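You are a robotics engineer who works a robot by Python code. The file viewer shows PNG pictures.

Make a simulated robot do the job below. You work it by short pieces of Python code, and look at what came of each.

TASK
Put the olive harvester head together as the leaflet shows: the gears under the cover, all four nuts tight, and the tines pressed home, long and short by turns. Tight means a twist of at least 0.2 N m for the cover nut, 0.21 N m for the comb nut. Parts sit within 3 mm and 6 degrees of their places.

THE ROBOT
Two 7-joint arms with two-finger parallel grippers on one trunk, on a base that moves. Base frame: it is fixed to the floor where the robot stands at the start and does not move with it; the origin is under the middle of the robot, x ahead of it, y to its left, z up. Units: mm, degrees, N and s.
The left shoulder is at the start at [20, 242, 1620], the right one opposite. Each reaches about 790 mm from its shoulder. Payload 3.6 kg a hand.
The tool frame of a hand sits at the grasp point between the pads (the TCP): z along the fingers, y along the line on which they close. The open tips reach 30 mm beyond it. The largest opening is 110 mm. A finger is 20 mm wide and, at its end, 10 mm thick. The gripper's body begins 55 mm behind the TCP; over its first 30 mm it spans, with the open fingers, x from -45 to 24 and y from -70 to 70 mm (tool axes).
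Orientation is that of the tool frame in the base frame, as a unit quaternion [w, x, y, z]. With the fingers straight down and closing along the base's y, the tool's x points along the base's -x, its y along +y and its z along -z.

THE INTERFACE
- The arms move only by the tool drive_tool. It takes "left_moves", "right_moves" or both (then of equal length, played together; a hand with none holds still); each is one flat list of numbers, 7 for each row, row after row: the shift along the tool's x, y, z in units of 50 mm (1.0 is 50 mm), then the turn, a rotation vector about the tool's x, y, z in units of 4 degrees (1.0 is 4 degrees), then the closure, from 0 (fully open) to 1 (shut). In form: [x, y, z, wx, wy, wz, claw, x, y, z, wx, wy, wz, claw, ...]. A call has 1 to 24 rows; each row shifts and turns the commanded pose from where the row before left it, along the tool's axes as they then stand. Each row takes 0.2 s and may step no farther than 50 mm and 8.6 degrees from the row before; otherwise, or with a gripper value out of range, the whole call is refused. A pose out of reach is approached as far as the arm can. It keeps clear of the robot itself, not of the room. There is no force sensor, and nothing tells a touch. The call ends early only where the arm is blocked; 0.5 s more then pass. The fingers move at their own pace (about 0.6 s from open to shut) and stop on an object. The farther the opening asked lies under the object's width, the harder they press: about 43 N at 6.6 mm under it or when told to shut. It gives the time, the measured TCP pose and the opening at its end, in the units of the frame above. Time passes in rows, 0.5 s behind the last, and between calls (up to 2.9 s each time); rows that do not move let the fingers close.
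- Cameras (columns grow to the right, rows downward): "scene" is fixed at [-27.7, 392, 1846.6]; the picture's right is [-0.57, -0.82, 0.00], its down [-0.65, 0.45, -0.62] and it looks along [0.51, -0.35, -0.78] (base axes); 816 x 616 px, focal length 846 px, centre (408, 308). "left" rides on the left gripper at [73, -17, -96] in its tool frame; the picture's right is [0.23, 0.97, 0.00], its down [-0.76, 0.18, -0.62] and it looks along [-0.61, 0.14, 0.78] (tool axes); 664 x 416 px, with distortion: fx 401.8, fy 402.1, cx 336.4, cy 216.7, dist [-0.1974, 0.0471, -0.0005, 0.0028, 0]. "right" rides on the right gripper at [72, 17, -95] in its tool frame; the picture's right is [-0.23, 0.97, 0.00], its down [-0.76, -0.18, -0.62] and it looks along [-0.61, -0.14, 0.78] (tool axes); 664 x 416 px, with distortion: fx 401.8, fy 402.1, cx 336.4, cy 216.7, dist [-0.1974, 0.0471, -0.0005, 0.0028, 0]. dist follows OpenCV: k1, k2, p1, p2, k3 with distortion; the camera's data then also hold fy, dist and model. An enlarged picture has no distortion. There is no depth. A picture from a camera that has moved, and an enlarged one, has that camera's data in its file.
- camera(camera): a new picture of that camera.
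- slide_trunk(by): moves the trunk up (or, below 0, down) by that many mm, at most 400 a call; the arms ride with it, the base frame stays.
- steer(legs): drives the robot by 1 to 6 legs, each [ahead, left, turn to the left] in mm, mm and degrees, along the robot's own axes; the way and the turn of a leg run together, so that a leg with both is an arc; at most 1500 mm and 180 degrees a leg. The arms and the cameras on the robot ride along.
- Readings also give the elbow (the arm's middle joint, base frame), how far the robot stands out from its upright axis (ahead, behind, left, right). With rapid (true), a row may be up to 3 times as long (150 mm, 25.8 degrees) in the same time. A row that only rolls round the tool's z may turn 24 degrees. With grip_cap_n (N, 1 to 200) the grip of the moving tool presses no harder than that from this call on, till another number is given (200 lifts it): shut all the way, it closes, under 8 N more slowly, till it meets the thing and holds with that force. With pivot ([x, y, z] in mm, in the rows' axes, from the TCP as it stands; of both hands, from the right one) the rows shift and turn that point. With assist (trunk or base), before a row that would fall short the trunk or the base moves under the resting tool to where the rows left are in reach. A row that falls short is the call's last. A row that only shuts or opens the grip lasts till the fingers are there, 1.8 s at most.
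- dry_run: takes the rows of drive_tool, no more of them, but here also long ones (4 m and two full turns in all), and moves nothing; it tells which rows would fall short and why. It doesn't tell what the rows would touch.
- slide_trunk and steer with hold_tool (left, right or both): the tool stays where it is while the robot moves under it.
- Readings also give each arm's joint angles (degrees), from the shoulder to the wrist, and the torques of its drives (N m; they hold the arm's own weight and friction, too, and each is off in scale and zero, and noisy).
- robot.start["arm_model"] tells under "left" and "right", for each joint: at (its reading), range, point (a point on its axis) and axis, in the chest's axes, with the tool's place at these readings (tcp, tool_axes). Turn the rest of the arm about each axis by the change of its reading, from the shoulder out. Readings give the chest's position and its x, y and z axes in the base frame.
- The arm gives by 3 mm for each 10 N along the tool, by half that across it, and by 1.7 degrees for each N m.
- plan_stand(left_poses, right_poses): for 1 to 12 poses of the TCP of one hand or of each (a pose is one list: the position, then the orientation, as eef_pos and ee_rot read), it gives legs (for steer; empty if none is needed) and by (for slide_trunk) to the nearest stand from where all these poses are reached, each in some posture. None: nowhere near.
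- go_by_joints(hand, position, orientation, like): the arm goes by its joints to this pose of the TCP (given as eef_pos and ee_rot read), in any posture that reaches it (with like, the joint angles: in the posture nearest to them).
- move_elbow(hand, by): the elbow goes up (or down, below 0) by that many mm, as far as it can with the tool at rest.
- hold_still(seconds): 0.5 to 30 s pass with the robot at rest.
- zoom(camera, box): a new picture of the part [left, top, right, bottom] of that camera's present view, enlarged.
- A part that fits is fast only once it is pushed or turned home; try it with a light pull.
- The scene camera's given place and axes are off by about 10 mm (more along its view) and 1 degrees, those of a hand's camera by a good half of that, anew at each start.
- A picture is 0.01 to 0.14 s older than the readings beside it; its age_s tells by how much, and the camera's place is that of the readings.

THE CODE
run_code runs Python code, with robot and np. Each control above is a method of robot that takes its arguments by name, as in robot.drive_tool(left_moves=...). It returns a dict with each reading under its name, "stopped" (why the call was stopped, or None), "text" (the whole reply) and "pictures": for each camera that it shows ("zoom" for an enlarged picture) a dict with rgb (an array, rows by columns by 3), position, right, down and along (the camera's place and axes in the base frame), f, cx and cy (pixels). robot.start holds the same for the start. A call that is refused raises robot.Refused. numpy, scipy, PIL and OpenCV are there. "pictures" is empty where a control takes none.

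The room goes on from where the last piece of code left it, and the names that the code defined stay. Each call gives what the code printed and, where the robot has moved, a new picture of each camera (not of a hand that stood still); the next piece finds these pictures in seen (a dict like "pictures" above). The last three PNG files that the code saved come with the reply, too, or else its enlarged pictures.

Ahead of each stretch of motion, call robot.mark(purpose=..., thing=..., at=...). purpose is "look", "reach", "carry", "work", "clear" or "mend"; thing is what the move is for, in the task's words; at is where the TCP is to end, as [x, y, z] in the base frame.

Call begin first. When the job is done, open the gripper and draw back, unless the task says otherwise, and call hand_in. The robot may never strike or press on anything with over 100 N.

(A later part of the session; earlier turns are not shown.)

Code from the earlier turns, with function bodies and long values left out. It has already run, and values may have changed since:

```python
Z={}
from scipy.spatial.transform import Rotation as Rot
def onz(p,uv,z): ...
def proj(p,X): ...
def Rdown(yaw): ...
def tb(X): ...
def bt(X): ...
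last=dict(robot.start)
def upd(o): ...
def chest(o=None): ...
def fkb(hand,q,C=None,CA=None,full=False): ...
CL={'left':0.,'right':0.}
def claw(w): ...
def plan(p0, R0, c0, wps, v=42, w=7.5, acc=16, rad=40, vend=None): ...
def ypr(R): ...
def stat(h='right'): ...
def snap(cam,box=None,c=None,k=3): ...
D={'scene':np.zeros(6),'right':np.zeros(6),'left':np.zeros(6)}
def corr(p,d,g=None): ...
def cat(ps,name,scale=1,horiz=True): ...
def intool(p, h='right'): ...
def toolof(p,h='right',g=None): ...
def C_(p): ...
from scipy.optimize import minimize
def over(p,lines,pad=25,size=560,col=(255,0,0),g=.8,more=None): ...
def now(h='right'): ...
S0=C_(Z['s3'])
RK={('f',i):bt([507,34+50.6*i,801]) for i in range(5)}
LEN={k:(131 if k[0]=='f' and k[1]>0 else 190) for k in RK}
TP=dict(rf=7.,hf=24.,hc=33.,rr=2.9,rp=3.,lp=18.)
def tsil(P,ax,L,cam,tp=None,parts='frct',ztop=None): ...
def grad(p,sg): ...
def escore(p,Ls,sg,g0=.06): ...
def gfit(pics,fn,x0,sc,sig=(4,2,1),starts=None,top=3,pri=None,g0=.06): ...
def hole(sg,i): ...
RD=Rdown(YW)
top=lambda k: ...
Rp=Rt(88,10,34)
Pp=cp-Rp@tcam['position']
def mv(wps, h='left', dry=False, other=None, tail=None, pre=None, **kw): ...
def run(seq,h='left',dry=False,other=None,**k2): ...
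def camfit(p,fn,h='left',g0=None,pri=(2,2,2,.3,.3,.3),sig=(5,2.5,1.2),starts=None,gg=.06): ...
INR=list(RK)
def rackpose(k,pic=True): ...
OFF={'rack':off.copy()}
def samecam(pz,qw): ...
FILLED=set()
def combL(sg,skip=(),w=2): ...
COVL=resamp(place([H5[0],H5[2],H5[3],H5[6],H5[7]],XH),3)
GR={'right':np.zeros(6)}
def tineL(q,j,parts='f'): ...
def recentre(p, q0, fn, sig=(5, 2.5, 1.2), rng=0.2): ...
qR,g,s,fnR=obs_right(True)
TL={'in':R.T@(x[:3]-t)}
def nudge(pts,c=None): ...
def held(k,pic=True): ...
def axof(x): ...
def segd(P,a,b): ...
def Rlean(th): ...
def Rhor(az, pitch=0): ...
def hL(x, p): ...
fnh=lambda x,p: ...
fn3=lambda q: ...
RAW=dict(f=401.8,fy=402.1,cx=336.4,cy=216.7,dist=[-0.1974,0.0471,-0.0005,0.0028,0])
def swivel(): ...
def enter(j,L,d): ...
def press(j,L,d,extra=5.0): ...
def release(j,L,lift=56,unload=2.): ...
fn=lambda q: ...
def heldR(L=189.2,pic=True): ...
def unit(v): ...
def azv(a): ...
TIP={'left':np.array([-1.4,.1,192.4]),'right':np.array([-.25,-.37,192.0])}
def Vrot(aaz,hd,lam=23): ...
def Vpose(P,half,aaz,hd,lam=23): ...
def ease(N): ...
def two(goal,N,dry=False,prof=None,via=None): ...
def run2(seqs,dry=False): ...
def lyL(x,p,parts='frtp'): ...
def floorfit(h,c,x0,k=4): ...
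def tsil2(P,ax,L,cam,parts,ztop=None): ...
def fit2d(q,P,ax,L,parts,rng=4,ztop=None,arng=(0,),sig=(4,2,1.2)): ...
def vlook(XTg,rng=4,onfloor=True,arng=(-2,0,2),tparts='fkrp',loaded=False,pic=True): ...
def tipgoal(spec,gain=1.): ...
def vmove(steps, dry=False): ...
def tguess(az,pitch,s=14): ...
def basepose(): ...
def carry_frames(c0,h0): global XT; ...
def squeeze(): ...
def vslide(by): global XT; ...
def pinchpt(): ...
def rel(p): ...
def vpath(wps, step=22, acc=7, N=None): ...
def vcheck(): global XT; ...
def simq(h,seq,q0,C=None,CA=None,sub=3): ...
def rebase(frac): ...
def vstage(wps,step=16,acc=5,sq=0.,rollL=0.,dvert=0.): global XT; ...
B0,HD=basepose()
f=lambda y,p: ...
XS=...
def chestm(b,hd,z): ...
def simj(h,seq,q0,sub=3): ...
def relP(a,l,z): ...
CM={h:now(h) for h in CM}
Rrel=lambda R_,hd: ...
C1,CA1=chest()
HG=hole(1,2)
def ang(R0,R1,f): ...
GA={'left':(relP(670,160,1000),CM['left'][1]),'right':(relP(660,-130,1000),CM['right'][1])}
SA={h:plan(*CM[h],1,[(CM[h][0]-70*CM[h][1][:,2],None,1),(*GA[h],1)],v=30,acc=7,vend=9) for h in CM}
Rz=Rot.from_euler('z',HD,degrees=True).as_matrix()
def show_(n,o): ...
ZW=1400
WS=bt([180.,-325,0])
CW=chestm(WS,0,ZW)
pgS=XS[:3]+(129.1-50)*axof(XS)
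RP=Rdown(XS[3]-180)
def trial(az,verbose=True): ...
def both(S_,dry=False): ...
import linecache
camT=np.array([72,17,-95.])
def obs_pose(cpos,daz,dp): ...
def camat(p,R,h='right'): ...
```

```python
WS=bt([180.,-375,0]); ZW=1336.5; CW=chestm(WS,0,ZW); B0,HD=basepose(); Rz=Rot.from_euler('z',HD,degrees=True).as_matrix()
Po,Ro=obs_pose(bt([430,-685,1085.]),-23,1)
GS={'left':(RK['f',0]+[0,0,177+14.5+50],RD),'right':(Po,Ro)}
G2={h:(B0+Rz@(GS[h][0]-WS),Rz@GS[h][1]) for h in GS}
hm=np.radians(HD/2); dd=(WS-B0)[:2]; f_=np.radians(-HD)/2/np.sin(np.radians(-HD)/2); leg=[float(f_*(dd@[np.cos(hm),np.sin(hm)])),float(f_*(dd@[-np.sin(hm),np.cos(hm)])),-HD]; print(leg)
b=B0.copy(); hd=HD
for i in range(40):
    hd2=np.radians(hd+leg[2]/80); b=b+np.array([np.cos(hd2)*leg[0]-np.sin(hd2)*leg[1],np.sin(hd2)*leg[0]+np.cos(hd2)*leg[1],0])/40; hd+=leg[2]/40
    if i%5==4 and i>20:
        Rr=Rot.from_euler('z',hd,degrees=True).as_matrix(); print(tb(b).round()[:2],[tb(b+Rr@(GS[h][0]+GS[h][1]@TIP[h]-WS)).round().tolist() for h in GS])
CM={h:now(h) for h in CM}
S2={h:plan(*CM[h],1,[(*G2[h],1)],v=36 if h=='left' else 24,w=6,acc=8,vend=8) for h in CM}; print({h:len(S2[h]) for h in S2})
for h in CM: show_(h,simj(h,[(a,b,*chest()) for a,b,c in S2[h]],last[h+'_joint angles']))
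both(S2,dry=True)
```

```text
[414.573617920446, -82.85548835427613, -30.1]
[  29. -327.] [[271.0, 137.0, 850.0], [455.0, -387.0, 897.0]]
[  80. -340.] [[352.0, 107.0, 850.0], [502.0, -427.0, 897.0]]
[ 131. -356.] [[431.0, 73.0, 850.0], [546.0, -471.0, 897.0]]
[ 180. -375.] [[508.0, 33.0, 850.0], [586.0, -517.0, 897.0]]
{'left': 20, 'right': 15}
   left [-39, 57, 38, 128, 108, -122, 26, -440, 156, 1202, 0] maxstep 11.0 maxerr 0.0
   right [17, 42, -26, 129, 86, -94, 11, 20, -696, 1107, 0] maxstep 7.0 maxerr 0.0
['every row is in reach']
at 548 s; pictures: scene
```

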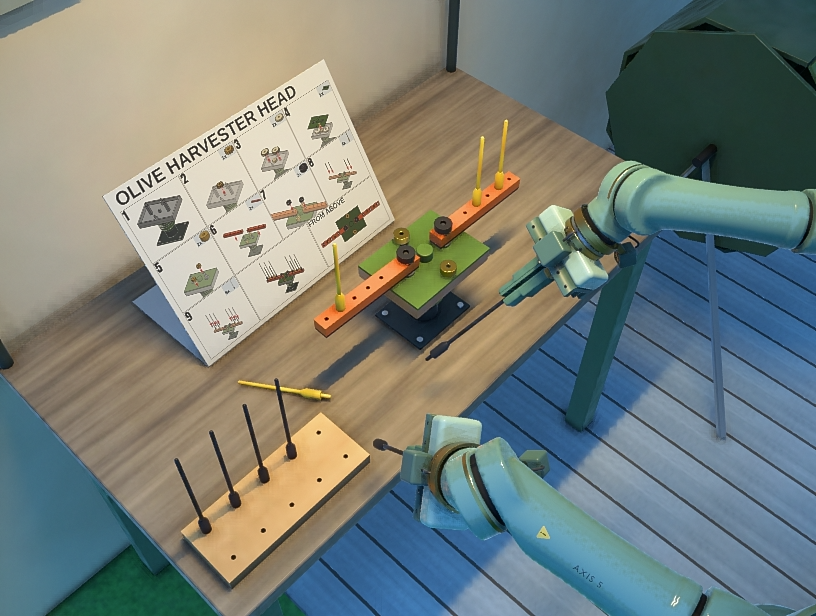

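```python
def onv(q,uv,v):
    a=tb(onz(q,uv,0)); c=tb(q['position']); return c+(a-c)*(v-c[1])/(a[1]-c[1])
print([onv(S0,uv,-930).round().tolist() for uv in((708,152),(655,33),(742,33),(815,82),(815,215),(765,255),(607,85))])
robot.mark(purpose='mend',thing='long tine back to the rack',at=[*map(float,GS['left'][0])])
both(S2); print(last['stands out'])
```

```text
[[496.0, -930.0, 750.0], [668.0, -930.0, 936.0], [511.0, -930.0, 1007.0], [366.0, -930.0, 980.0], [267.0, -930.0, 736.0], [315.0, -930.0, 590.0], [741.0, -930.0, 782.0]]
['every row is in reach']
left cmd [-155.6  202.4 1042.5] read-cmd [ 0.1  0.9 -2. ] w 4.0 q [-38, 57, 37, 127, 106, -120, 25] elbow [-438.  154. 1206.]
right cmd [ 170.4 -346.7 1051.7] read-cmd [-0.6  0.2  0.3] w 4.2 q [17, 42, -27, 128, 85, -92, 11] elbow [  16. -697. 1114.]
t 552.5 extra 0.7
[417.0, 298.0, 583.0, 517.0]
at 553 s; pictures: scene, right, left
```

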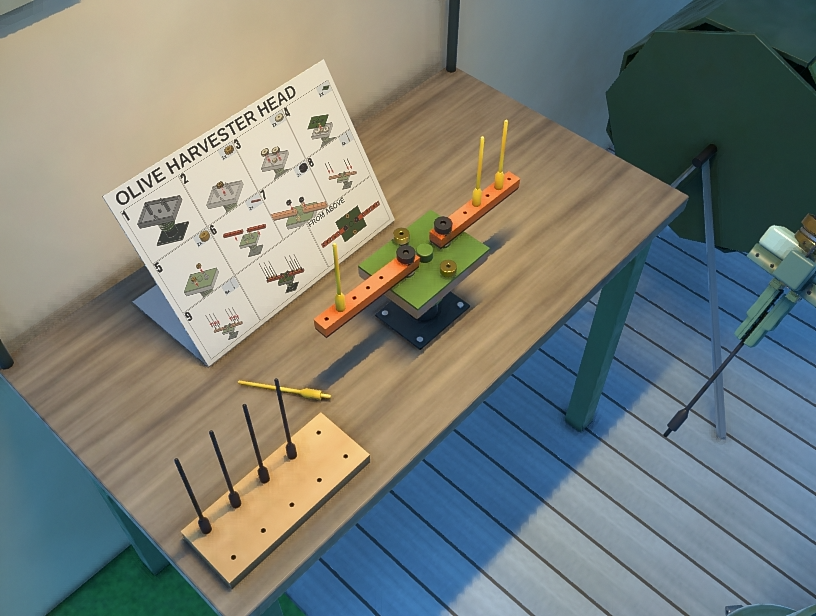

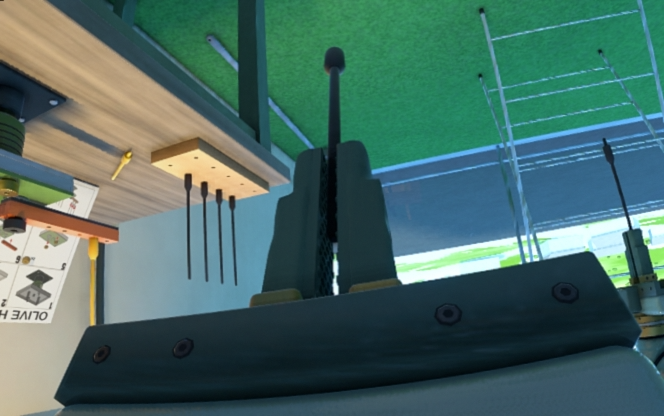

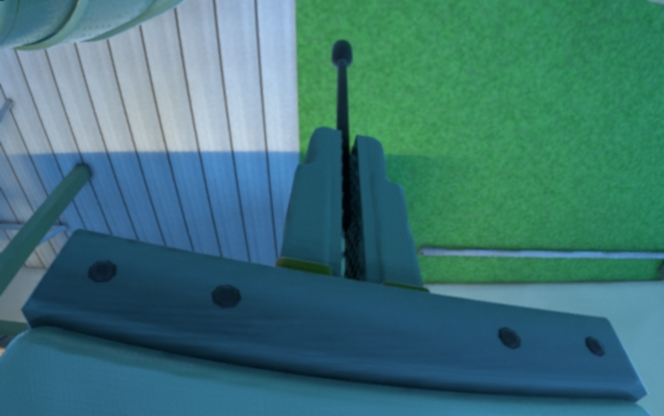

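```python
c0,h0=basepose()
robot.mark(purpose='mend',thing='long tine back to the rack',at=[*map(float,GS['left'][0])])
o=upd(robot.steer(legs=[leg])); print(o['stopped'],[l for l in o['text'].split('\n') if any(k_ in l for k_ in('short','bump','stop'))],tb(basepose()[0]),basepose()[1])
CM={h:now(h) for h in CM}
for h in CM: stat(h)
xl=held(('f',0)); xr_=heldR(pic=False); print(TL['in'])
t,R,q=rackpose(('f',0))
```

```text
None [] [ 174.   -373.74    0.  ] 0.0
left t 556.9 pos [ 486.9  138.4 1039.9] uvz [ 505.04   34.14 1039.9 ] yaw,tilt [-30.02   0.36  -0.05] w 4.0 
  q [-38.5, 56.6, 37.1, 126.9, 105.9, -120.3, 24.6] tau [1.52, 6.27, 7.28, 2.17, 0.05, -0.19, -0.13]
right t 556.9 pos [ 625.3 -484.3 1052. ] uvz [ 510.94 -603.72 1052.  ] yaw,tilt [64.74 22.13 27.41] w 4.2 
  q [16.8, 42.2, -27.1, 128.3, 85.0, -92.1, 10.7] tau [8.19, 3.08, 4.36, 4.53, -0.05, 0.42, 0.0]
in hand [-1.15  0.02  0.33  0.01] 0.54
in right hand [ 0.17 -0.28 -0.02 -0.02] 0.58
[ -1.15   0.02 177.9 ]
Traceback (most recent call last):
  File "code138", line 7, in camfit
    rs=sorted((minimize(f,y,method='Nelder-Mead',options=dict(initial_simplex=np.vstack([y,y+np.diag([1,1,1.5,.15,.15,.15])*.3*sg]),xatol=.01,fatol=2e-5,maxfev=900)) for y in c),key=lambda r:r.fun); c=[r.x for r in rs[:2]]
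  File "code138", line 7, in <genexpr>
    rs=sorted((minimize(f,y,method='Nelder-Mead',options=dict(initial_simplex=np.vstack([y,y+np.diag([1,1,1.5,.15,.15,.15])*.3*sg]),xatol=.01,fatol=2e-5,maxfev=900)) for y in c),key=lambda r:r.fun); c=[r.x for r in rs[:2]]
               ~~~~~~~~^^^^^^^^^^^^^^^^^^^^^^^^^^^^^^^^^^^^^^^^^^^^^^^^^^^^^^^^^^^^^^^^^^^^^^^^^^^^^^^^^^^^^^^^^^^^^^^^^^^^^^^^^^^^^^^^^^^^^^^^^^^^^^^^^^^^^^^^^^^^^^
  File "code138", line 6, in f
    q=corr(p,D[h],g); return -escore(q,fn(q),sg,gg)+.001*(((g-g0)/pri)**2).sum()
                                       ~~^^^
  File "code138", line 11, in <lambda>
    p=snap('left',box=[60,0,580,326]); fn=lambda q:sum([tsil(RK[j],[0,0,1],LEN[j],q['position'],parts='frt') for j in INR]+([rack_lines] if len(INR)<5 else []),[])
                                                                                                                             ^^^^^^^^^^
NameError: name 'rack_lines' is not defined
at 557 s; pictures: scene, right, left, a.png
```

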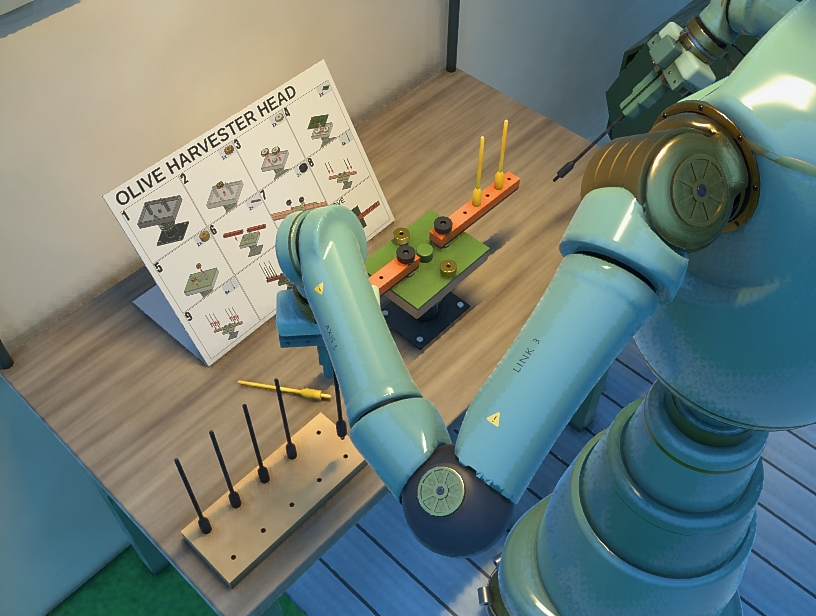

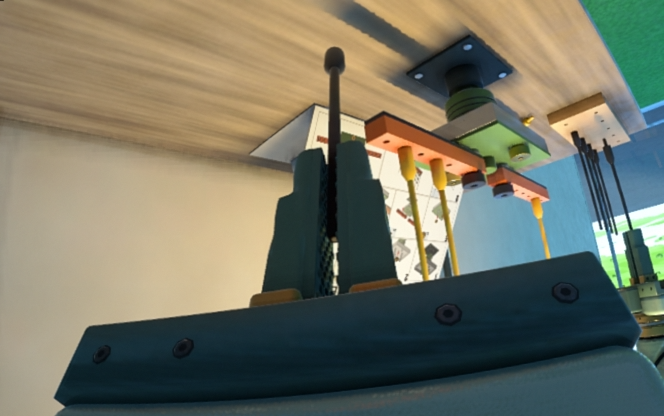

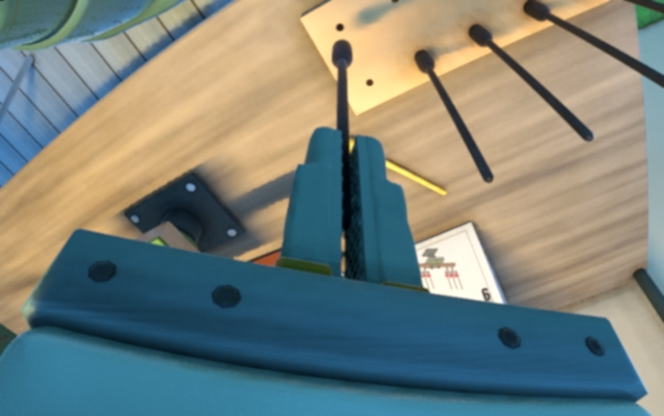

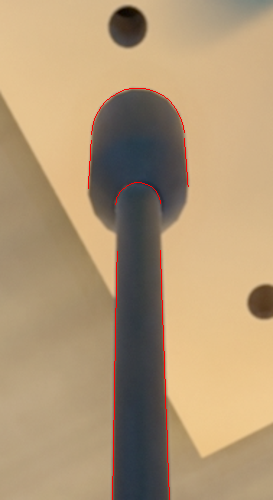

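```python
ring=lambda c,r,n=20:np.array([c+[r*np.cos(a),r*np.sin(a),0] for a in np.linspace(0,2*np.pi,n)])
def racklines(q,r=3.4,skip=()): return sum([tsil(RK[j],[0,0,1],LEN[j],q['position'],parts='frt') for j in INR],[])+[ring(RK[j],r) for j in RK if j not in INR and j not in skip and j[1]<2]*2
p=snap('left',box=[280,0,620,213]); g,s=camfit(p,racklines,starts=[np.r_[a,b,0,0,0,0.] for a,b in((0,0),(2,2),(2,-2),(-2,2),(-2,-2))]); t,R=toolof(p,'left',g); q=corr(p,D['left'],g)
print(g.round(2),s,'tool',tb(t),ypr(R),'act-cmd',tb(t-CM['left'][0]))
z=samecam(snap('left',c=(350,52),k=4),q); 
res=[]
for r_ in(2.9,3.2,3.5,3.8):
    x,s=gfit([z],lambda x,p:[ring(RK['f',0]+[x[0],x[1],0],r_)],[0,0],[1,1],starts=[np.array([a,b,]) for a in(-2.,0,2) for b in(-2.,0,2)]); res.append((r_,x.round(2),round(s,2)))
print(res); tip=t+R@(TL['in']+[-.08,0,14.5]); print('tip-hole',tb(tip-RK['f',0]))
cat([over(q,racklines(q),size=800),over(z,racklines(z),size=500)],'a.png')
```

```text
[ 3.56  0.21 -0.15  0.09  0.08 -0.17] 0.4904906361838925 tool [ 507.12   34.57 1040.62] [-30.16   0.23   0.13] act-cmd [ 2.7  -0.07  0.22]
[(2.9, array([ 0.11, -0.1 ]), np.float64(0.61)), (3.2, array([ 0.19, -0.05]), np.float64(0.76)), (3.5, array([ 0.16, -0.02]), np.float64(0.76)), (3.8, array([ 0.14, -0.03]), np.float64(0.6))]
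tip-hole [ 1.84  0.66 47.23]
at 557 s; pictures: a.png
```

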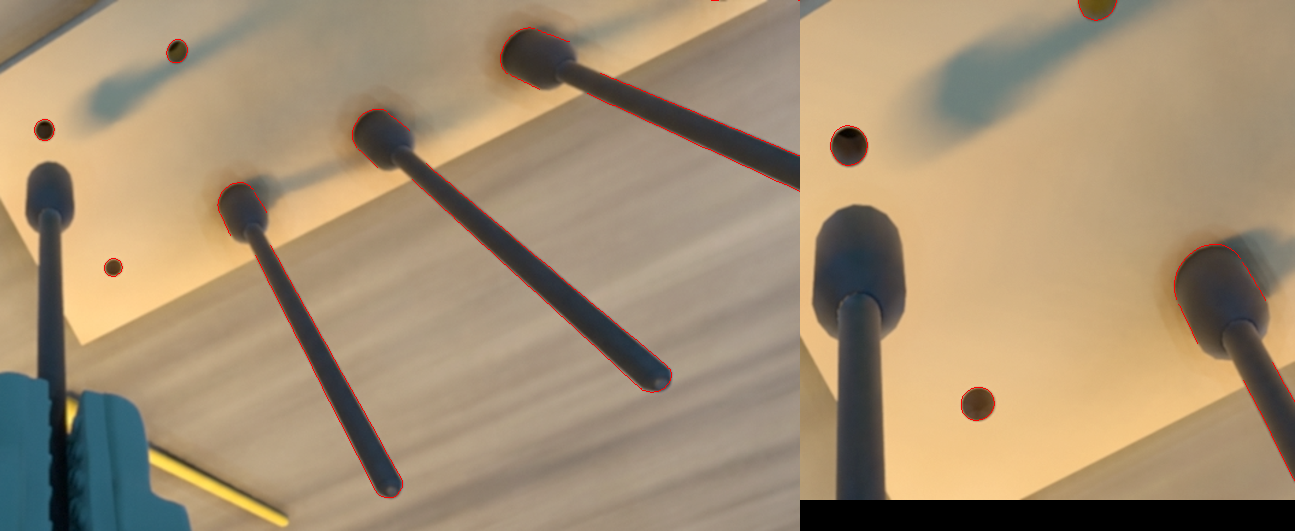

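```python
d=tip-RK['f',0]-[.15,0,0]; p0,R0=CM['left']
robot.mark(purpose='mend',thing='long tine back to the rack',at=[*map(float,RK['f',0]+[0,0,177])])
mv([(p0-d+[0,0,20],R0,1),(p0-d+[0,0,4],R0,1)],v=14,acc=7,vend=5,rad=8)
def racklook(k,L=189.2):
    p=snap('left',box=[280,0,620,213]); fn=lambda q:racklines(q,skip=[k]); g,s=camfit(p,fn,starts=[np.r_[a,b,0,0,0,0.] for a,b in((0,0),(3,0),(2,2),(2,-2))]); t,R=toolof(p,'left',g); q=corr(p,D['left'],g)
    xg=t+R@TL['in']; zl=samecam(snap('left',c=(355,60),k=4),q); zl,yl,_=recentre(zl,q,lambda q:[ring(RK['b',0],3.35),ring(RK['f',1],3.35)]+tsil(RK['b',1],[0,0,1],L,q['position'],parts='f'),sig=(2,1.2),rng=.05)
    pr=C_(snap('right',c=proj(C_(snap('right')),RK[k]+[15,0,10]),k=6)); fr=lambda q:[ring(RK[j],3.35) for j in RK if j not in INR and j!=k]+sum([tsil(RK[j],[0,0,1],LEN[j],q['position'],parts='fr',ztop=80) for j in INR],[])
    zr,yr,sr=recentre(pr,pr,fr,rng=.5)
    up=xg[2]-RK[k][2]>13; fT=lambda x,p:tsil(x[:3],[np.radians(x[3]),np.radians(x[4]),1],L,p['position'],parts='frc' if p['cam']=='left' else('fpr' if up else 'fr'),ztop=95)
    x0=np.r_[xg,0,0]; x,s2=gfit([zl,zr],fT,x0,[1,1,1.5,.5,.5],pri=np.array([3,3,3,.7,.7]),starts=[x0+[a,b,c,0,0] for a in(-2,-1,0,1,2) for b in(-2,-1,0,1,2) for c in(-2,0,2)])
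    print('own',tb(xg-RK[k]).round(2),round(s,2),'both',tb(x[:3]-RK[k]).round(2),round(s2,2),yl.round(1),yr.round(1),round(sr,2),'act-cmd',tb(t-CM['left'][0]))
    cat([over(q_,fT(x,q_)+[ring(RK[k],3.35)],size=560,more=fr(q_),pad=70,g=.8) for q_ in(zl,zr)],'a.png'); return x[:3]-RK[k]-[0,0,14.5]
d=racklook(('f',0))
```

```text
6 rows t=558.4 cmd [502.7  34.  997.2] read-cmd [ 1.5 -0.1  0.8] [-0.06 -0.1   0.01] w 4.0 q [-35, 52, 30, 124, 96, -116, 19]
own [-0.34 -0.45 19.04] 0.41 both [-0.38 -0.43 20.63] 0.55 [0.3 0.1] [-7.7  6.2] 0.31 act-cmd [ 2.87 -0.37  0.76]
at 558 s; pictures: scene, left, a.png
```

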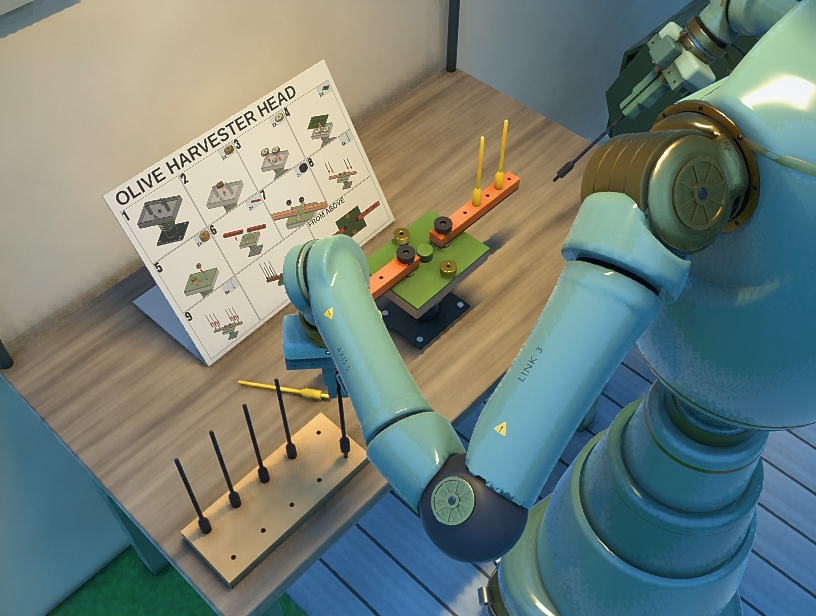

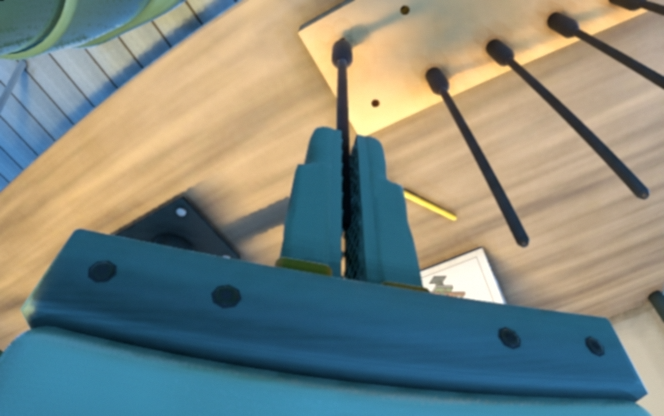

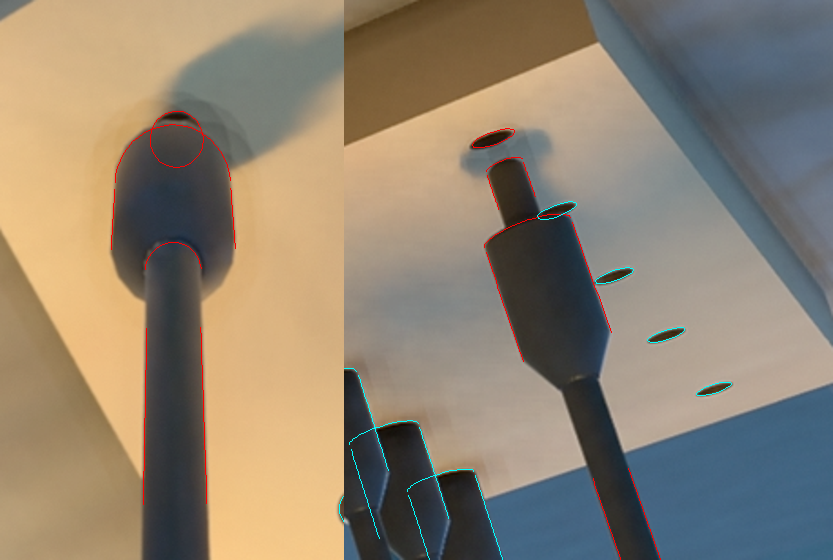

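```python
e=-d*[.9,.9,0]; hh=d[2]
nudge([e+[0,0,-2],e+[0,0,-hh+.5],e+[0,0,-hh-2.5],e+[0,0,-hh-7],e+[0,0,-hh-11.5],e+[0,0,-hh-13.7]])
d=racklook(('f',0))
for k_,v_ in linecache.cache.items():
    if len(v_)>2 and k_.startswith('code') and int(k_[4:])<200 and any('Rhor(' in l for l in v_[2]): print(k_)
```

```text
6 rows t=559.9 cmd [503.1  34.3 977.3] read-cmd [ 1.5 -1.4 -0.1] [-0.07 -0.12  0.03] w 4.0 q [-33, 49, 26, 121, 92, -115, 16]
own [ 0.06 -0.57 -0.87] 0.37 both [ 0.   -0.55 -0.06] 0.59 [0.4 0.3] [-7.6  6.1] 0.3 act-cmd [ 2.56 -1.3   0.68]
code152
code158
at 560 s; pictures: scene, left, a.png
```

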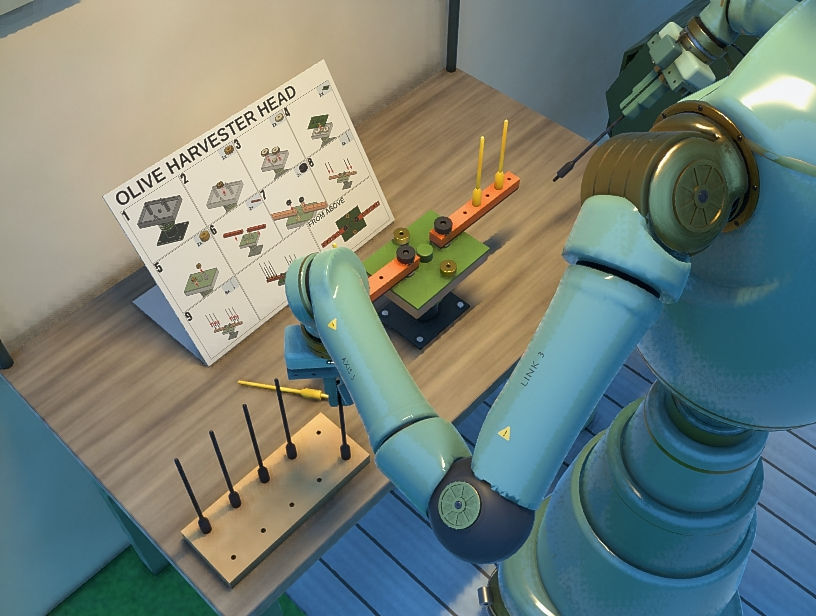

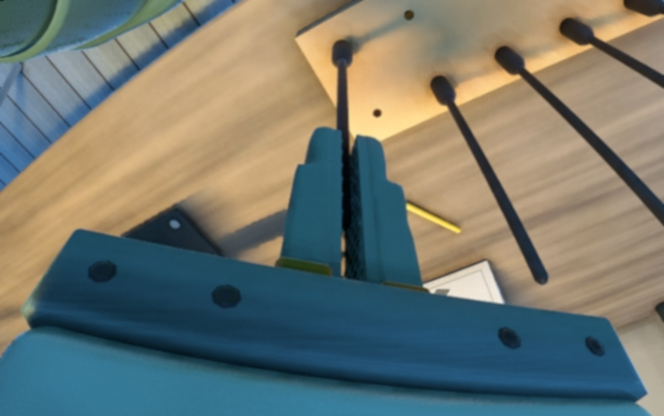

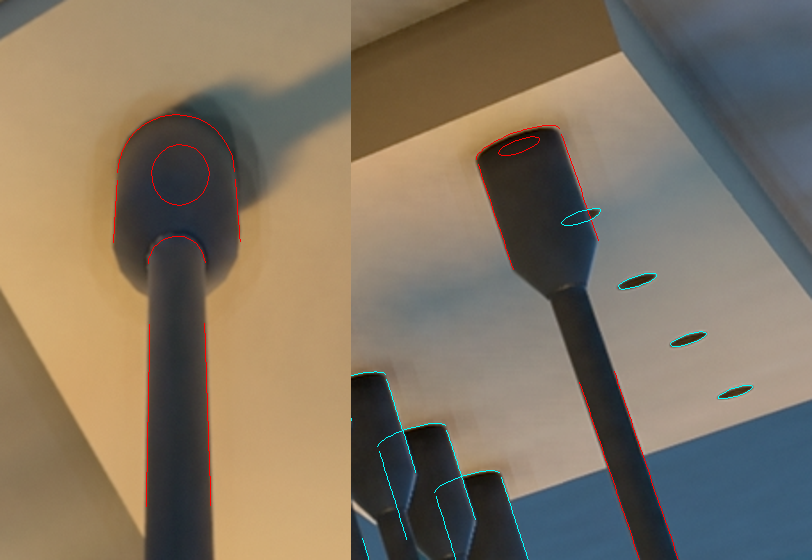

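```python
INR.append(('f',0)) if ('f',0) not in INR else None
zs=C_(snap('scene',c=proj(S0,bt([665,16,783.])),k=6)); f=lambda y,p:lyL(np.r_[y[:2],779.3+7.6,y[2],-2.2],p)
y,s=gfit([zs],f,[*XS[:2],XS[3]],[1,1,.5]); print(tb(np.r_[y[:2],0]),y[2]-12,s); XS=np.r_[y[:2],786.9,y[2],-2.2]
XF=XS.copy(); ax=axof(XF); RF=Rdown(XF[3]-180); RF2=Rlean(2); print('x.ax',RF2[:,0]@ax,RF2[:,2]@ax)
SG=48; GF=XF[:3]+ax*(129.1-SG); pF=GF-RF2@[0,0,26]; pF[2]=779.3+30.5; OFF['rack']=bt([2.5,-.6,.6]); pc=pF-OFF['rack']; print(tb(pF),tb(GF))
p0,R0=CM['left']
W0=[(p0+[0,0,75],RD,claw(24)),(pc+[0,0,245],ang(RD,RF2,.9),claw(22)),(pc+[0,0,150],RF2,claw(22)),(pc,RF2,claw(22))]
seq=plan(p0,R0,claw(24),W0,v=25,w=5)
C,CA=chest()
for dz in(0,60):
    q=np.array(last['left_joint angles'])
    if dz: q=simj('left',[(p0,R0,C+[0,0,z],CA) for z in(15,30,45,60)],q)[-1,:7]
    o=simj('left',[(a,b,C+[0,0,dz],CA) for a,b,c in seq],q)
    for r in o[[0,8,14,20,-6,-3,-1]]:
        X,_,pts,axs=fkb('left',r[:7],C+[0,0,dz],CA,True)
        print(dz,tb(X).round(),r[:7].round().astype(int).tolist(),'el',tb(pts[3]).round(),'wr',tb(pts[5]).round(),[round(min(segd(top(a),pts[3],pts[4]),segd(top(a),pts[4],pts[5]))) for a in [('f',0),('b',1)]],'L4',round(segd(hole(1,4)+[0,0,129],pts[4],pts[5])))
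print([tb(p).round().tolist() for p in pts])
```

```text
[612.52 -15.98   0.  ] 31.371816952014626 0.4977233321307011
x.ax 0.9999939076577903 0.003490651415223747
[682.49  26.68 809.8 ] [681.72  26.21 783.79]
0 [503.  34. 988.] [-34, 51, 29, 123, 95, -116, 18] el [ 225.  116. 1171.] wr [ 502.   34. 1178.] [188, 203] L4 192
0 [ 551.   32. 1053.] [-28, 65, 29, 119, 110, -120, 0] el [ 284.  142. 1218.] wr [ 552.   34. 1243.] [247, 254] L4 216
0 [ 605.   30. 1053.] [-5, 69, 8, 108, 111, -119, -31] el [ 337.  135. 1223.] wr [ 607.   34. 1243.] [246, 246] L4 206
0 [ 659.   28. 1054.] [18, 61, -7, 95, 111, -130, -60] el [ 387.  103. 1195.] wr [ 663.   32. 1244.] [222, 224] L4 206
0 [680.  27. 916.] [19, 42, -4, 74, 80, -115, -106] el [ 397.   34. 1118.] wr [ 686.   31. 1106.] [110, 119] L4 115
0 [680.  27. 843.] [21, 36, -7, 60, 68, -99, -120] el [ 406.    8. 1104.] wr [ 686.   31. 1033.] [72, 83] L4 105
0 [680.  27. 809.] [24, 34, -9, 50, 64, -90, -127] el [ 418.   -6. 1102.] wr [686.  31. 999.] [61, 75] L4 108
60 [503.  34. 988.] [-29, 44, 21, 115, 83, -110, 9] el [ 218.   89. 1195.] wr [ 502.   34. 1178.] [188, 203] L4 192
60 [ 551.   32. 1053.] [-21, 56, 19, 115, 98, -117, -7] el [ 275.  119. 1232.] wr [ 552.   34. 1243.] [248, 256] L4 216
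60 [ 605.   30. 1053.] [-3, 57, 7, 103, 100, -120, -37] el [ 328.  106. 1224.] wr [ 607.   34. 1243.] [242, 246] L4 206
60 [ 659.   28. 1054.] [14, 52, -2, 90, 98, -126, -68] el [ 379.   77. 1211.] wr [ 663.   32. 1244.] [226, 232] L4 204
60 [680.  27. 916.] [20, 37, -6, 63, 70, -101, -117] el [ 403.   14. 1166.] wr [ 686.   31. 1106.] [138, 141] L4 114
60 [680.  27. 843.] [28, 32, -11, 39, 61, -82, -133] el [ 434.  -21. 1165.] wr [ 686.   31. 1033.] [110, 108] L4 94
60 [678.  27. 811.] [41, 27, -14, 10, 56, -64, -150] el [ 484.  -57. 1192.] wr [ 683.   30. 1001.] [123, 112] L4 76
[[249.0, -215.0, 1395.0], [263.0, -148.0, 1395.0], [323.0, -118.0, 1330.0], [484.0, -57.0, 1192.0], [535.0, -21.0, 1118.0], [683.0, 30.0, 1001.0], [681.0, 29.0, 946.0]]
at 560 s; pictures: 1541_zoom.png
```

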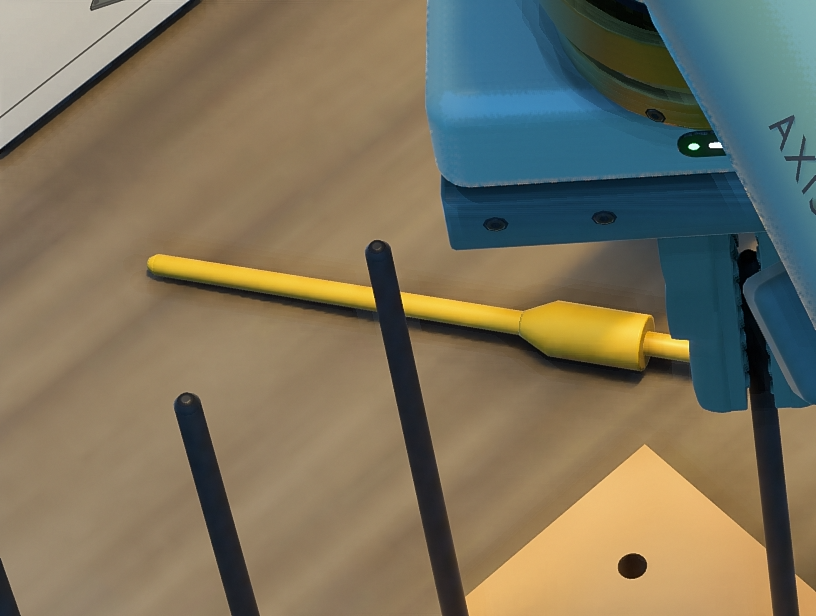

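```python
p0,R0=CM['left']; c=claw(24)
W0=[(p0+[0,0,80],RD,c),(pc+[0,0,250],ang(RD,RF2,.85),claw(22)),(pc+[0,0,140],RF2,claw(22)),(pc+[0,0,50],RF2,claw(22))]
pre=[(p0,R0,c)]
if mv(W0+[(pc-[0,0,2],RF2,claw(22))],pre=pre,dry=True,v=42,w=8,acc=12,rad=35):
    robot.mark(purpose='reach',thing='dropped short tine',at=[*map(float,pF)])
    mv(W0,pre=pre,v=42,w=8,acc=12,vend=9,rad=35); TL.pop('in',None)
    q=np.array(last['left_joint angles']); C,CA=chest(); X,Rr,pts,axs=fkb('left',q,full=True); print(tb(C),tb(last['left_elbow']))
    o=simj('left',[(X-[0,0,z],Rr,C,CA) for z in(0,10,20,30,40,50)],q)
    for r in o[[0,-1]]:
        pts=fkb('left',r[:7],full=True)[2]; print(r.round(),[round(min(segd(top(a),pts[3],pts[4]),segd(top(a),pts[4],pts[5]))) for a in [('f',0),('b',1)]],'L4',round(segd(hole(1,4)+[0,0,129],pts[4],pts[5])))
    Z['m1r']=snap('right',box=[500,110,664,270]); Z['m1s']=snap('scene',box=[170,230,470,470]); cat([Z['m1r'],Z['m1s']],'a.png')
```

```text
24 rows: every row is in reach
23 rows t=565.1 cmd [680.   27.3 859.2] read-cmd [ 0.3 -0.5 -0. ] [-0.19 -0.02  0.25] w 22.3 q [21, 38, -8, 63, 72, -100, -117]
[ 193.37 -380.21 1338.2 ] [ 404.35   18.33 1109.7 ]
[  21.   38.   -8.   63.   72. -100. -117.  404.   17. 1110.    0.] [81, 90] L4 104
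[  25.   34.  -11.   49.   65.  -88. -127.  421.   -6. 1105.    0.] [62, 75] L4 107
at 565 s; pictures: scene, left, a.png
```

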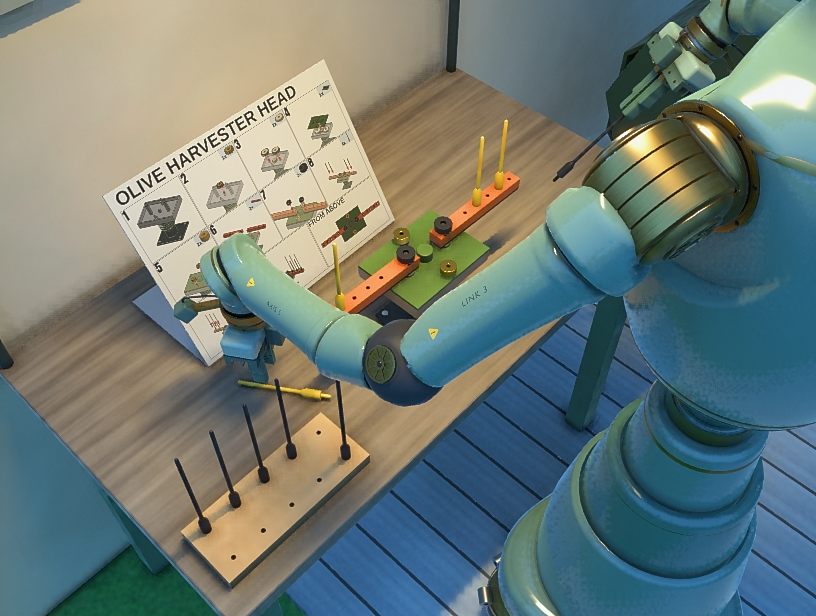

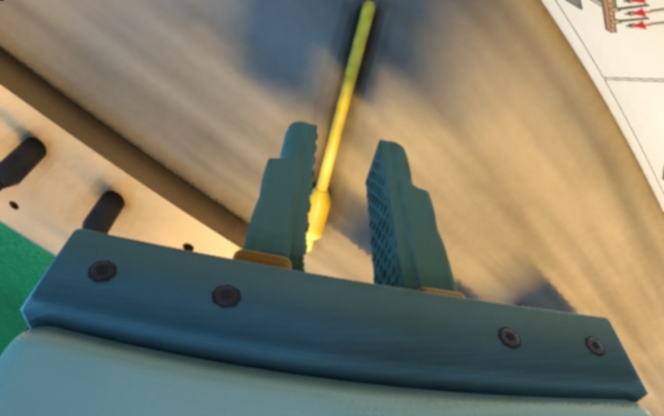

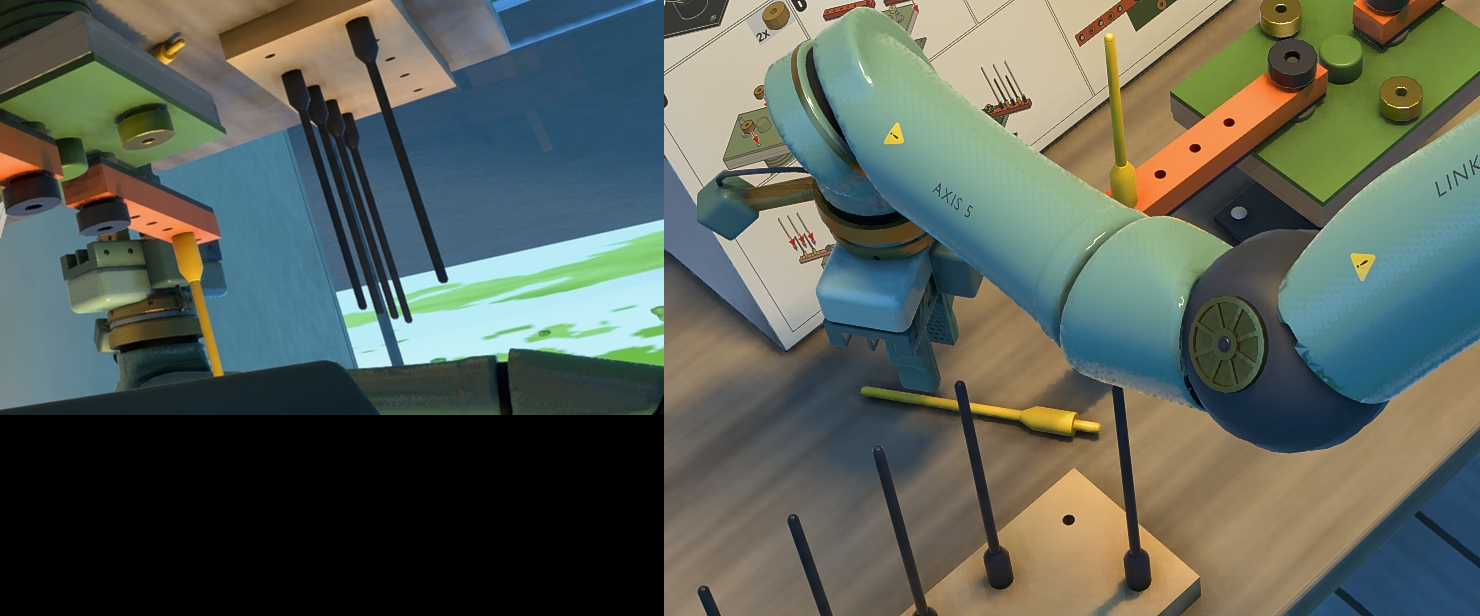

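```python
pl=snap('left',box=[0,0,480,300])
fn=lambda q:sum([tsil(RK[a],[0,0,1],LEN[a],q['position'],parts='f') for a in [('b',1),('b',2)]],[])+[ring(RK['f',2],3.35)]+tsil(XF[:3],ax,129.1,q['position'],parts='r')*3+[np.linspace(bt([583,9,801.]),bt([583,130,801.]),20)][:0]
g,s=camfit(pl,fn,starts=[np.r_[a,b,0,0,0,0.] for a,b in((0,0),(2,2),(2,-2),(-2,2),(-2,-2))]); t,R=toolof(pl,'left',g); qL=corr(pl,D['left'],g)
print(g.round(2),s,'tool',tb(t),ypr(R),'act-cmd',tb(t-CM['left'][0]),'grip pt in tool',R.T@(GF-t),'axis in tool',R.T@ax)
over(qL,fn(qL),size=800).save('a.png')
```

```text
[ 1.82 -0.31 -1.18  0.01 -0.06 -0.19] 0.6651053612395105 tool [682.6   26.2  858.82] [-137.01   -1.67   -0.74] act-cmd [ 2.61 -1.07 -0.38] grip pt in tool [ 1.62 -0.15 75.02] axis in tool [ 1.   -0.01  0.01]
at 565 s; pictures: a.png
```

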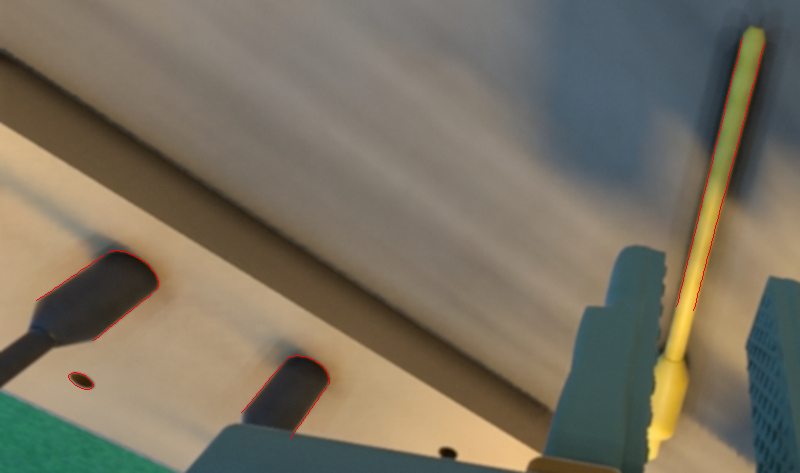

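```python
dv=GF-R@[0,0,26.3]-t; p0=CM['left'][0]; print(tb(dv))
run([(p0+dv*[min(1,2*f),min(1,2*f),f],RF2,claw(20)) for f in (.15,.4,.62,.8,.93,1)])
pl=snap('left',box=[0,0,480,300])
fn2=lambda q:sum([tsil(RK[a],[0,0,1],LEN[a],q['position'],parts='fr',ztop=50) for a in [('b',1),('b',2)]],[])+tsil(XF[:3]+ax*50,ax,79.1,q['position'],dict(TP,hc=30),parts='r')*3
g,s=camfit(pl,fn2,g0=g,pri=(1.2,1.2,1.2,.12,.12,.12)); t,R=toolof(pl,'left',g); qL=corr(pl,D['left'],g)
print(g.round(2),s,'tool',tb(t),ypr(R),'act-cmd',tb(t-CM['left'][0]),'grip pt in tool',R.T@(GF-t),tb(chest()[0]),last['left_joint torques'])
Z['m2s']=snap('scene',c=proj(S0,GF+[0,0,30]),k=6); Z['m2r']=snap('right',box=[540,150,664,270])
cat([over(qL,fn2(qL),size=600),Z['m2s'],Z['m2r']],'a.png')
```

```text
[ -0.11   0.34 -48.74]
6 rows t=566.8 cmd [679.9  27.6 810.5] read-cmd [ 2.8 -0.3  0.2] [-0.26 -0.18  0.27] w 20.3 q [25, 35, -12, 48, 65, -89, -127]
[ 1.05 -0.96 -0.37  0.04  0.01 -0.03] 0.3429966468078716 tool [683.18  25.95 810.81] [-136.89   -1.87   -0.63] act-cmd [ 3.3  -1.67  0.36] grip pt in tool [-0.21 -0.78 27.05] [ 193.37 -380.21 1338.2 ] [8.36, 6.94, 3.35, 2.77, 0.01, -0.16, -0.06]
at 567 s; pictures: scene, left
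```

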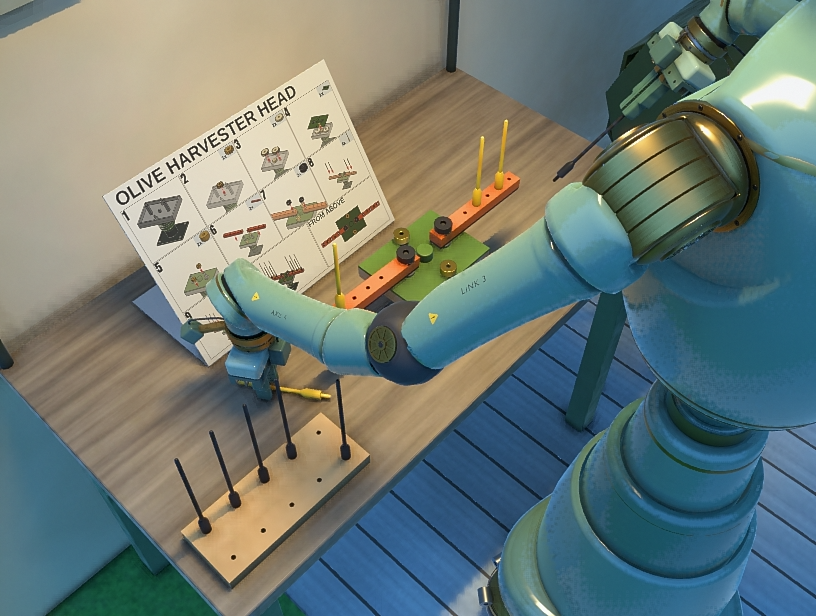

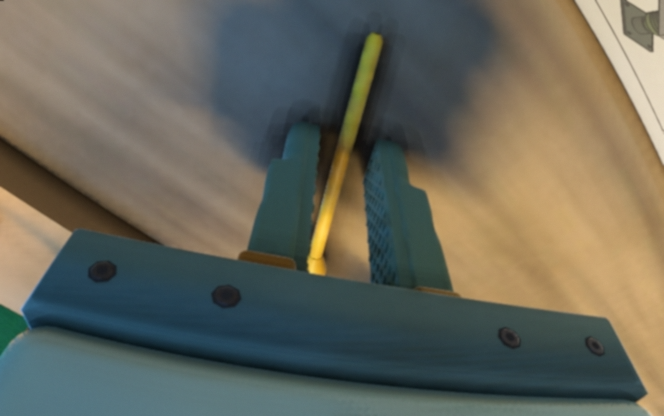

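```python
p0=CM['left'][0]+R@[0,-.7,0]-[0,0,1.3]
run([(p0,RF2,claw(20)),(p0,RF2,1)])
if last['left_grip_width']>3:
    robot.mark(purpose='carry',thing='dropped short tine',at=[*map(float,hole(1,2)-Rhor(15,0)@[-81,0,26.5])])
    mv([(p0+[0,0,42],RF2,1)],v=14,acc=5)
pz=snap('left',box=[260,20,440,290]); q=corr(intool(pz,'left'),D['left'])
xh,s=gfit([q],fnh,[-81,26,0,0],[1,1,1,.3],pri=np.array([5,3,3,.3]),starts=[np.array([-81+a,26+b,c,0.]) for a in(-3,0,3) for b in(-2,-1,0,1,2) for c in(-2,0,2)]); print(xh,s)
Z['m3s']=snap('scene',c=proj(S0,GF+[0,0,50]-ax*30),k=6)
cat([over(q,fnh(xh,q),size=600,pad=40),Z['m3s']],'c.png')
```

```text
2 rows t=567.4 cmd [679.5  28.2 809.2] read-cmd [ 2.5 -1.   1.3] [-0.28 -0.    0.28] w 4.2 q [25, 35, -12, 48, 65, -88, -127]
6 rows t=568.9 cmd [679.5  28.2 851.2] read-cmd [ 1.8 -2.1 -0.4] [-0.28 -0.15  0.3 ] w 4.2 q [21, 37, -8, 61, 69, -99, -118]
[-81.58  28.22  -2.51  -0.09] 0.3852386696806997
at 569 s; pictures: scene, left, c.png
```

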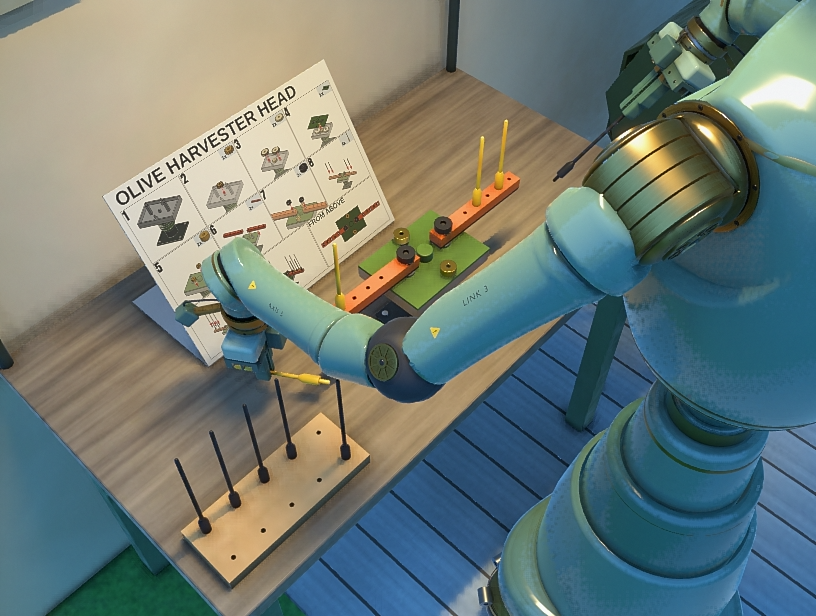

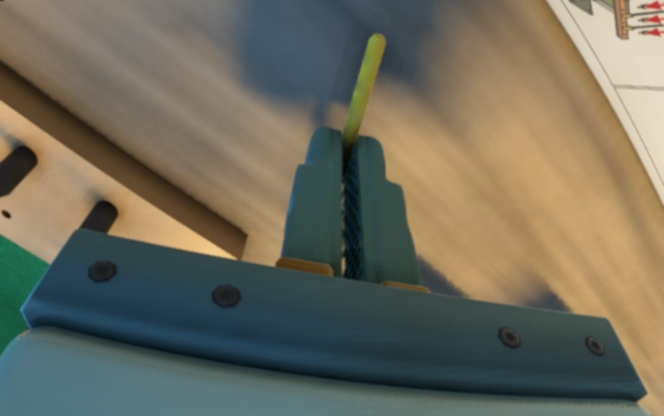

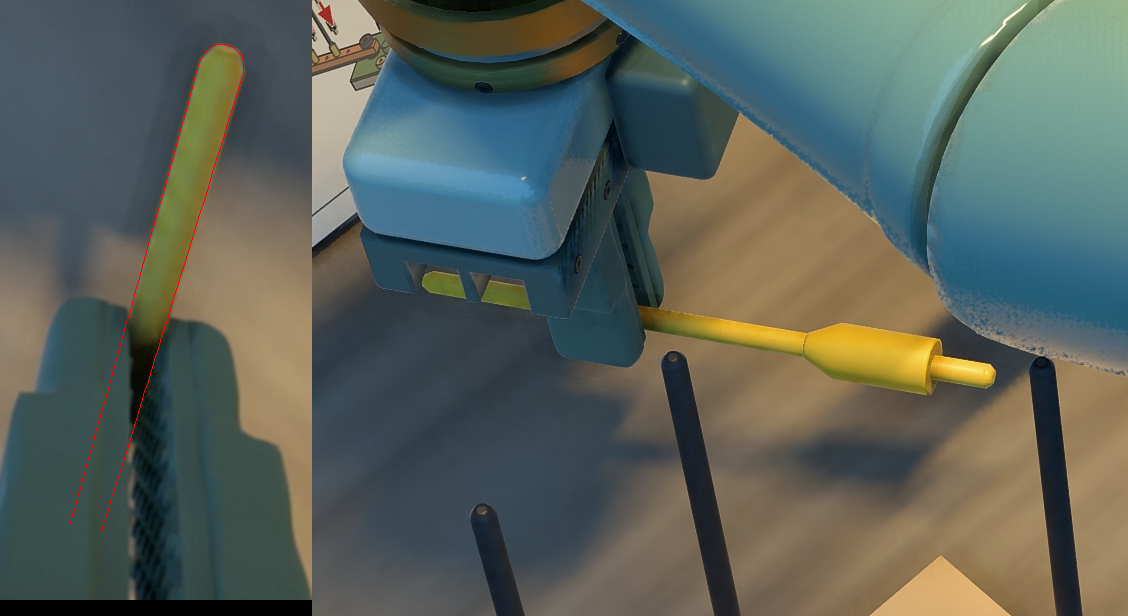

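```python
RB=[365,95,585,233]
def refit_right():
    global qR
    p2=samecam(snap('right',box=RB),qR); y=np.zeros(6); Ls=combL(-1)+combL(1)+COVL+sum([tineL(p2,jj) for jj in FILLED],[])
    for sg in (4,2,1.2):
        grad(p2,sg); f=lambda g:-escore(corr(p2,np.zeros(6),g),Ls,sg)+.001*((g/[1.5,1.5,1.5,.2,.2,.2])**2).sum()
        r=minimize(f,y,method='Nelder-Mead',options=dict(initial_simplex=np.vstack([y,y+np.diag([1,1,1,.15,.15,.15])*.25*sg]),xatol=.01,fatol=2e-5,maxfev=900)); y=r.x
    qR=corr(p2,np.zeros(6),y); return y,-r.fun
def obs_right():
    p=snap('right',box=RB); fn=lambda q:combL(-1)+combL(1)+COVL+sum([tineL(q,jj) for jj in FILLED],[])
    st=[np.r_[0,0,0,a,b,c] for a,b,c in[(0,0,0),(.3,0,0),(-.3,0,0),(0,.3,0),(0,-.3,0),(0,0,.3),(0,0,-.3)]]
    g,s=camfit(p,fn,'right',starts=st,sig=(5,2.5,1.2),pri=(3,3,3,.4,.4,.4)); q=corr(p,D['right'],g); return q,g,s,fn
qR,gr,s,fnr=obs_right(); print(gr.round(2),s,refit_right()); GR['right']=gr
im1=over(qR,fnr(qR),size=800)
t,R=toolof(pz,'left',g); qs=C_(Z['m3s']); 
def hW(x):
    P_,a=hL(x,None); return t+R@P_,R@a
ql=corr(pz,D['left'],g)
xh2,s=gfit([ql,qs,qs],lambda x,p:tsil(hW(x)[0]+(0 if p['cam']=='left' else np.r_[x[4:6],0]),hW(x)[1],129.1,p['position'],dict(TP,hf=22),parts='rt' if p['cam']=='left' else 'frpt'),[-81.5,26.5,0,0,0,0],[1,1,1,.3,1,1],pri=np.array([5,3,3,.3,1.5,1.5]),starts=[np.array([-81.5+a,26.5+b,c,0.,0,0]) for a in(-2,0,2) for b in(-2,-1,0,1,2) for c in(-3,-1.5,0,1.5,3)]); print(xh2.round(2),s)
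cat([im1,over(qs,tsil(hW(xh2)[0]+np.r_[xh2[4:6],0],hW(xh2)[1],129.1,qs['position'],dict(TP,hf=22),parts='frpt'),size=700)],'a.png')
```

```text
[-2.31  1.12 -0.13 -0.07  0.01  0.08] 0.5715531196663269 (array([-0.12, -0.05,  0.1 , -0.01,  0.  , -0.01]), np.float64(0.57923403838213))
[-81.66  26.22  -0.36  -0.22  -0.69   1.12] 0.4202484992913158
at 569 s; pictures: a.png
```

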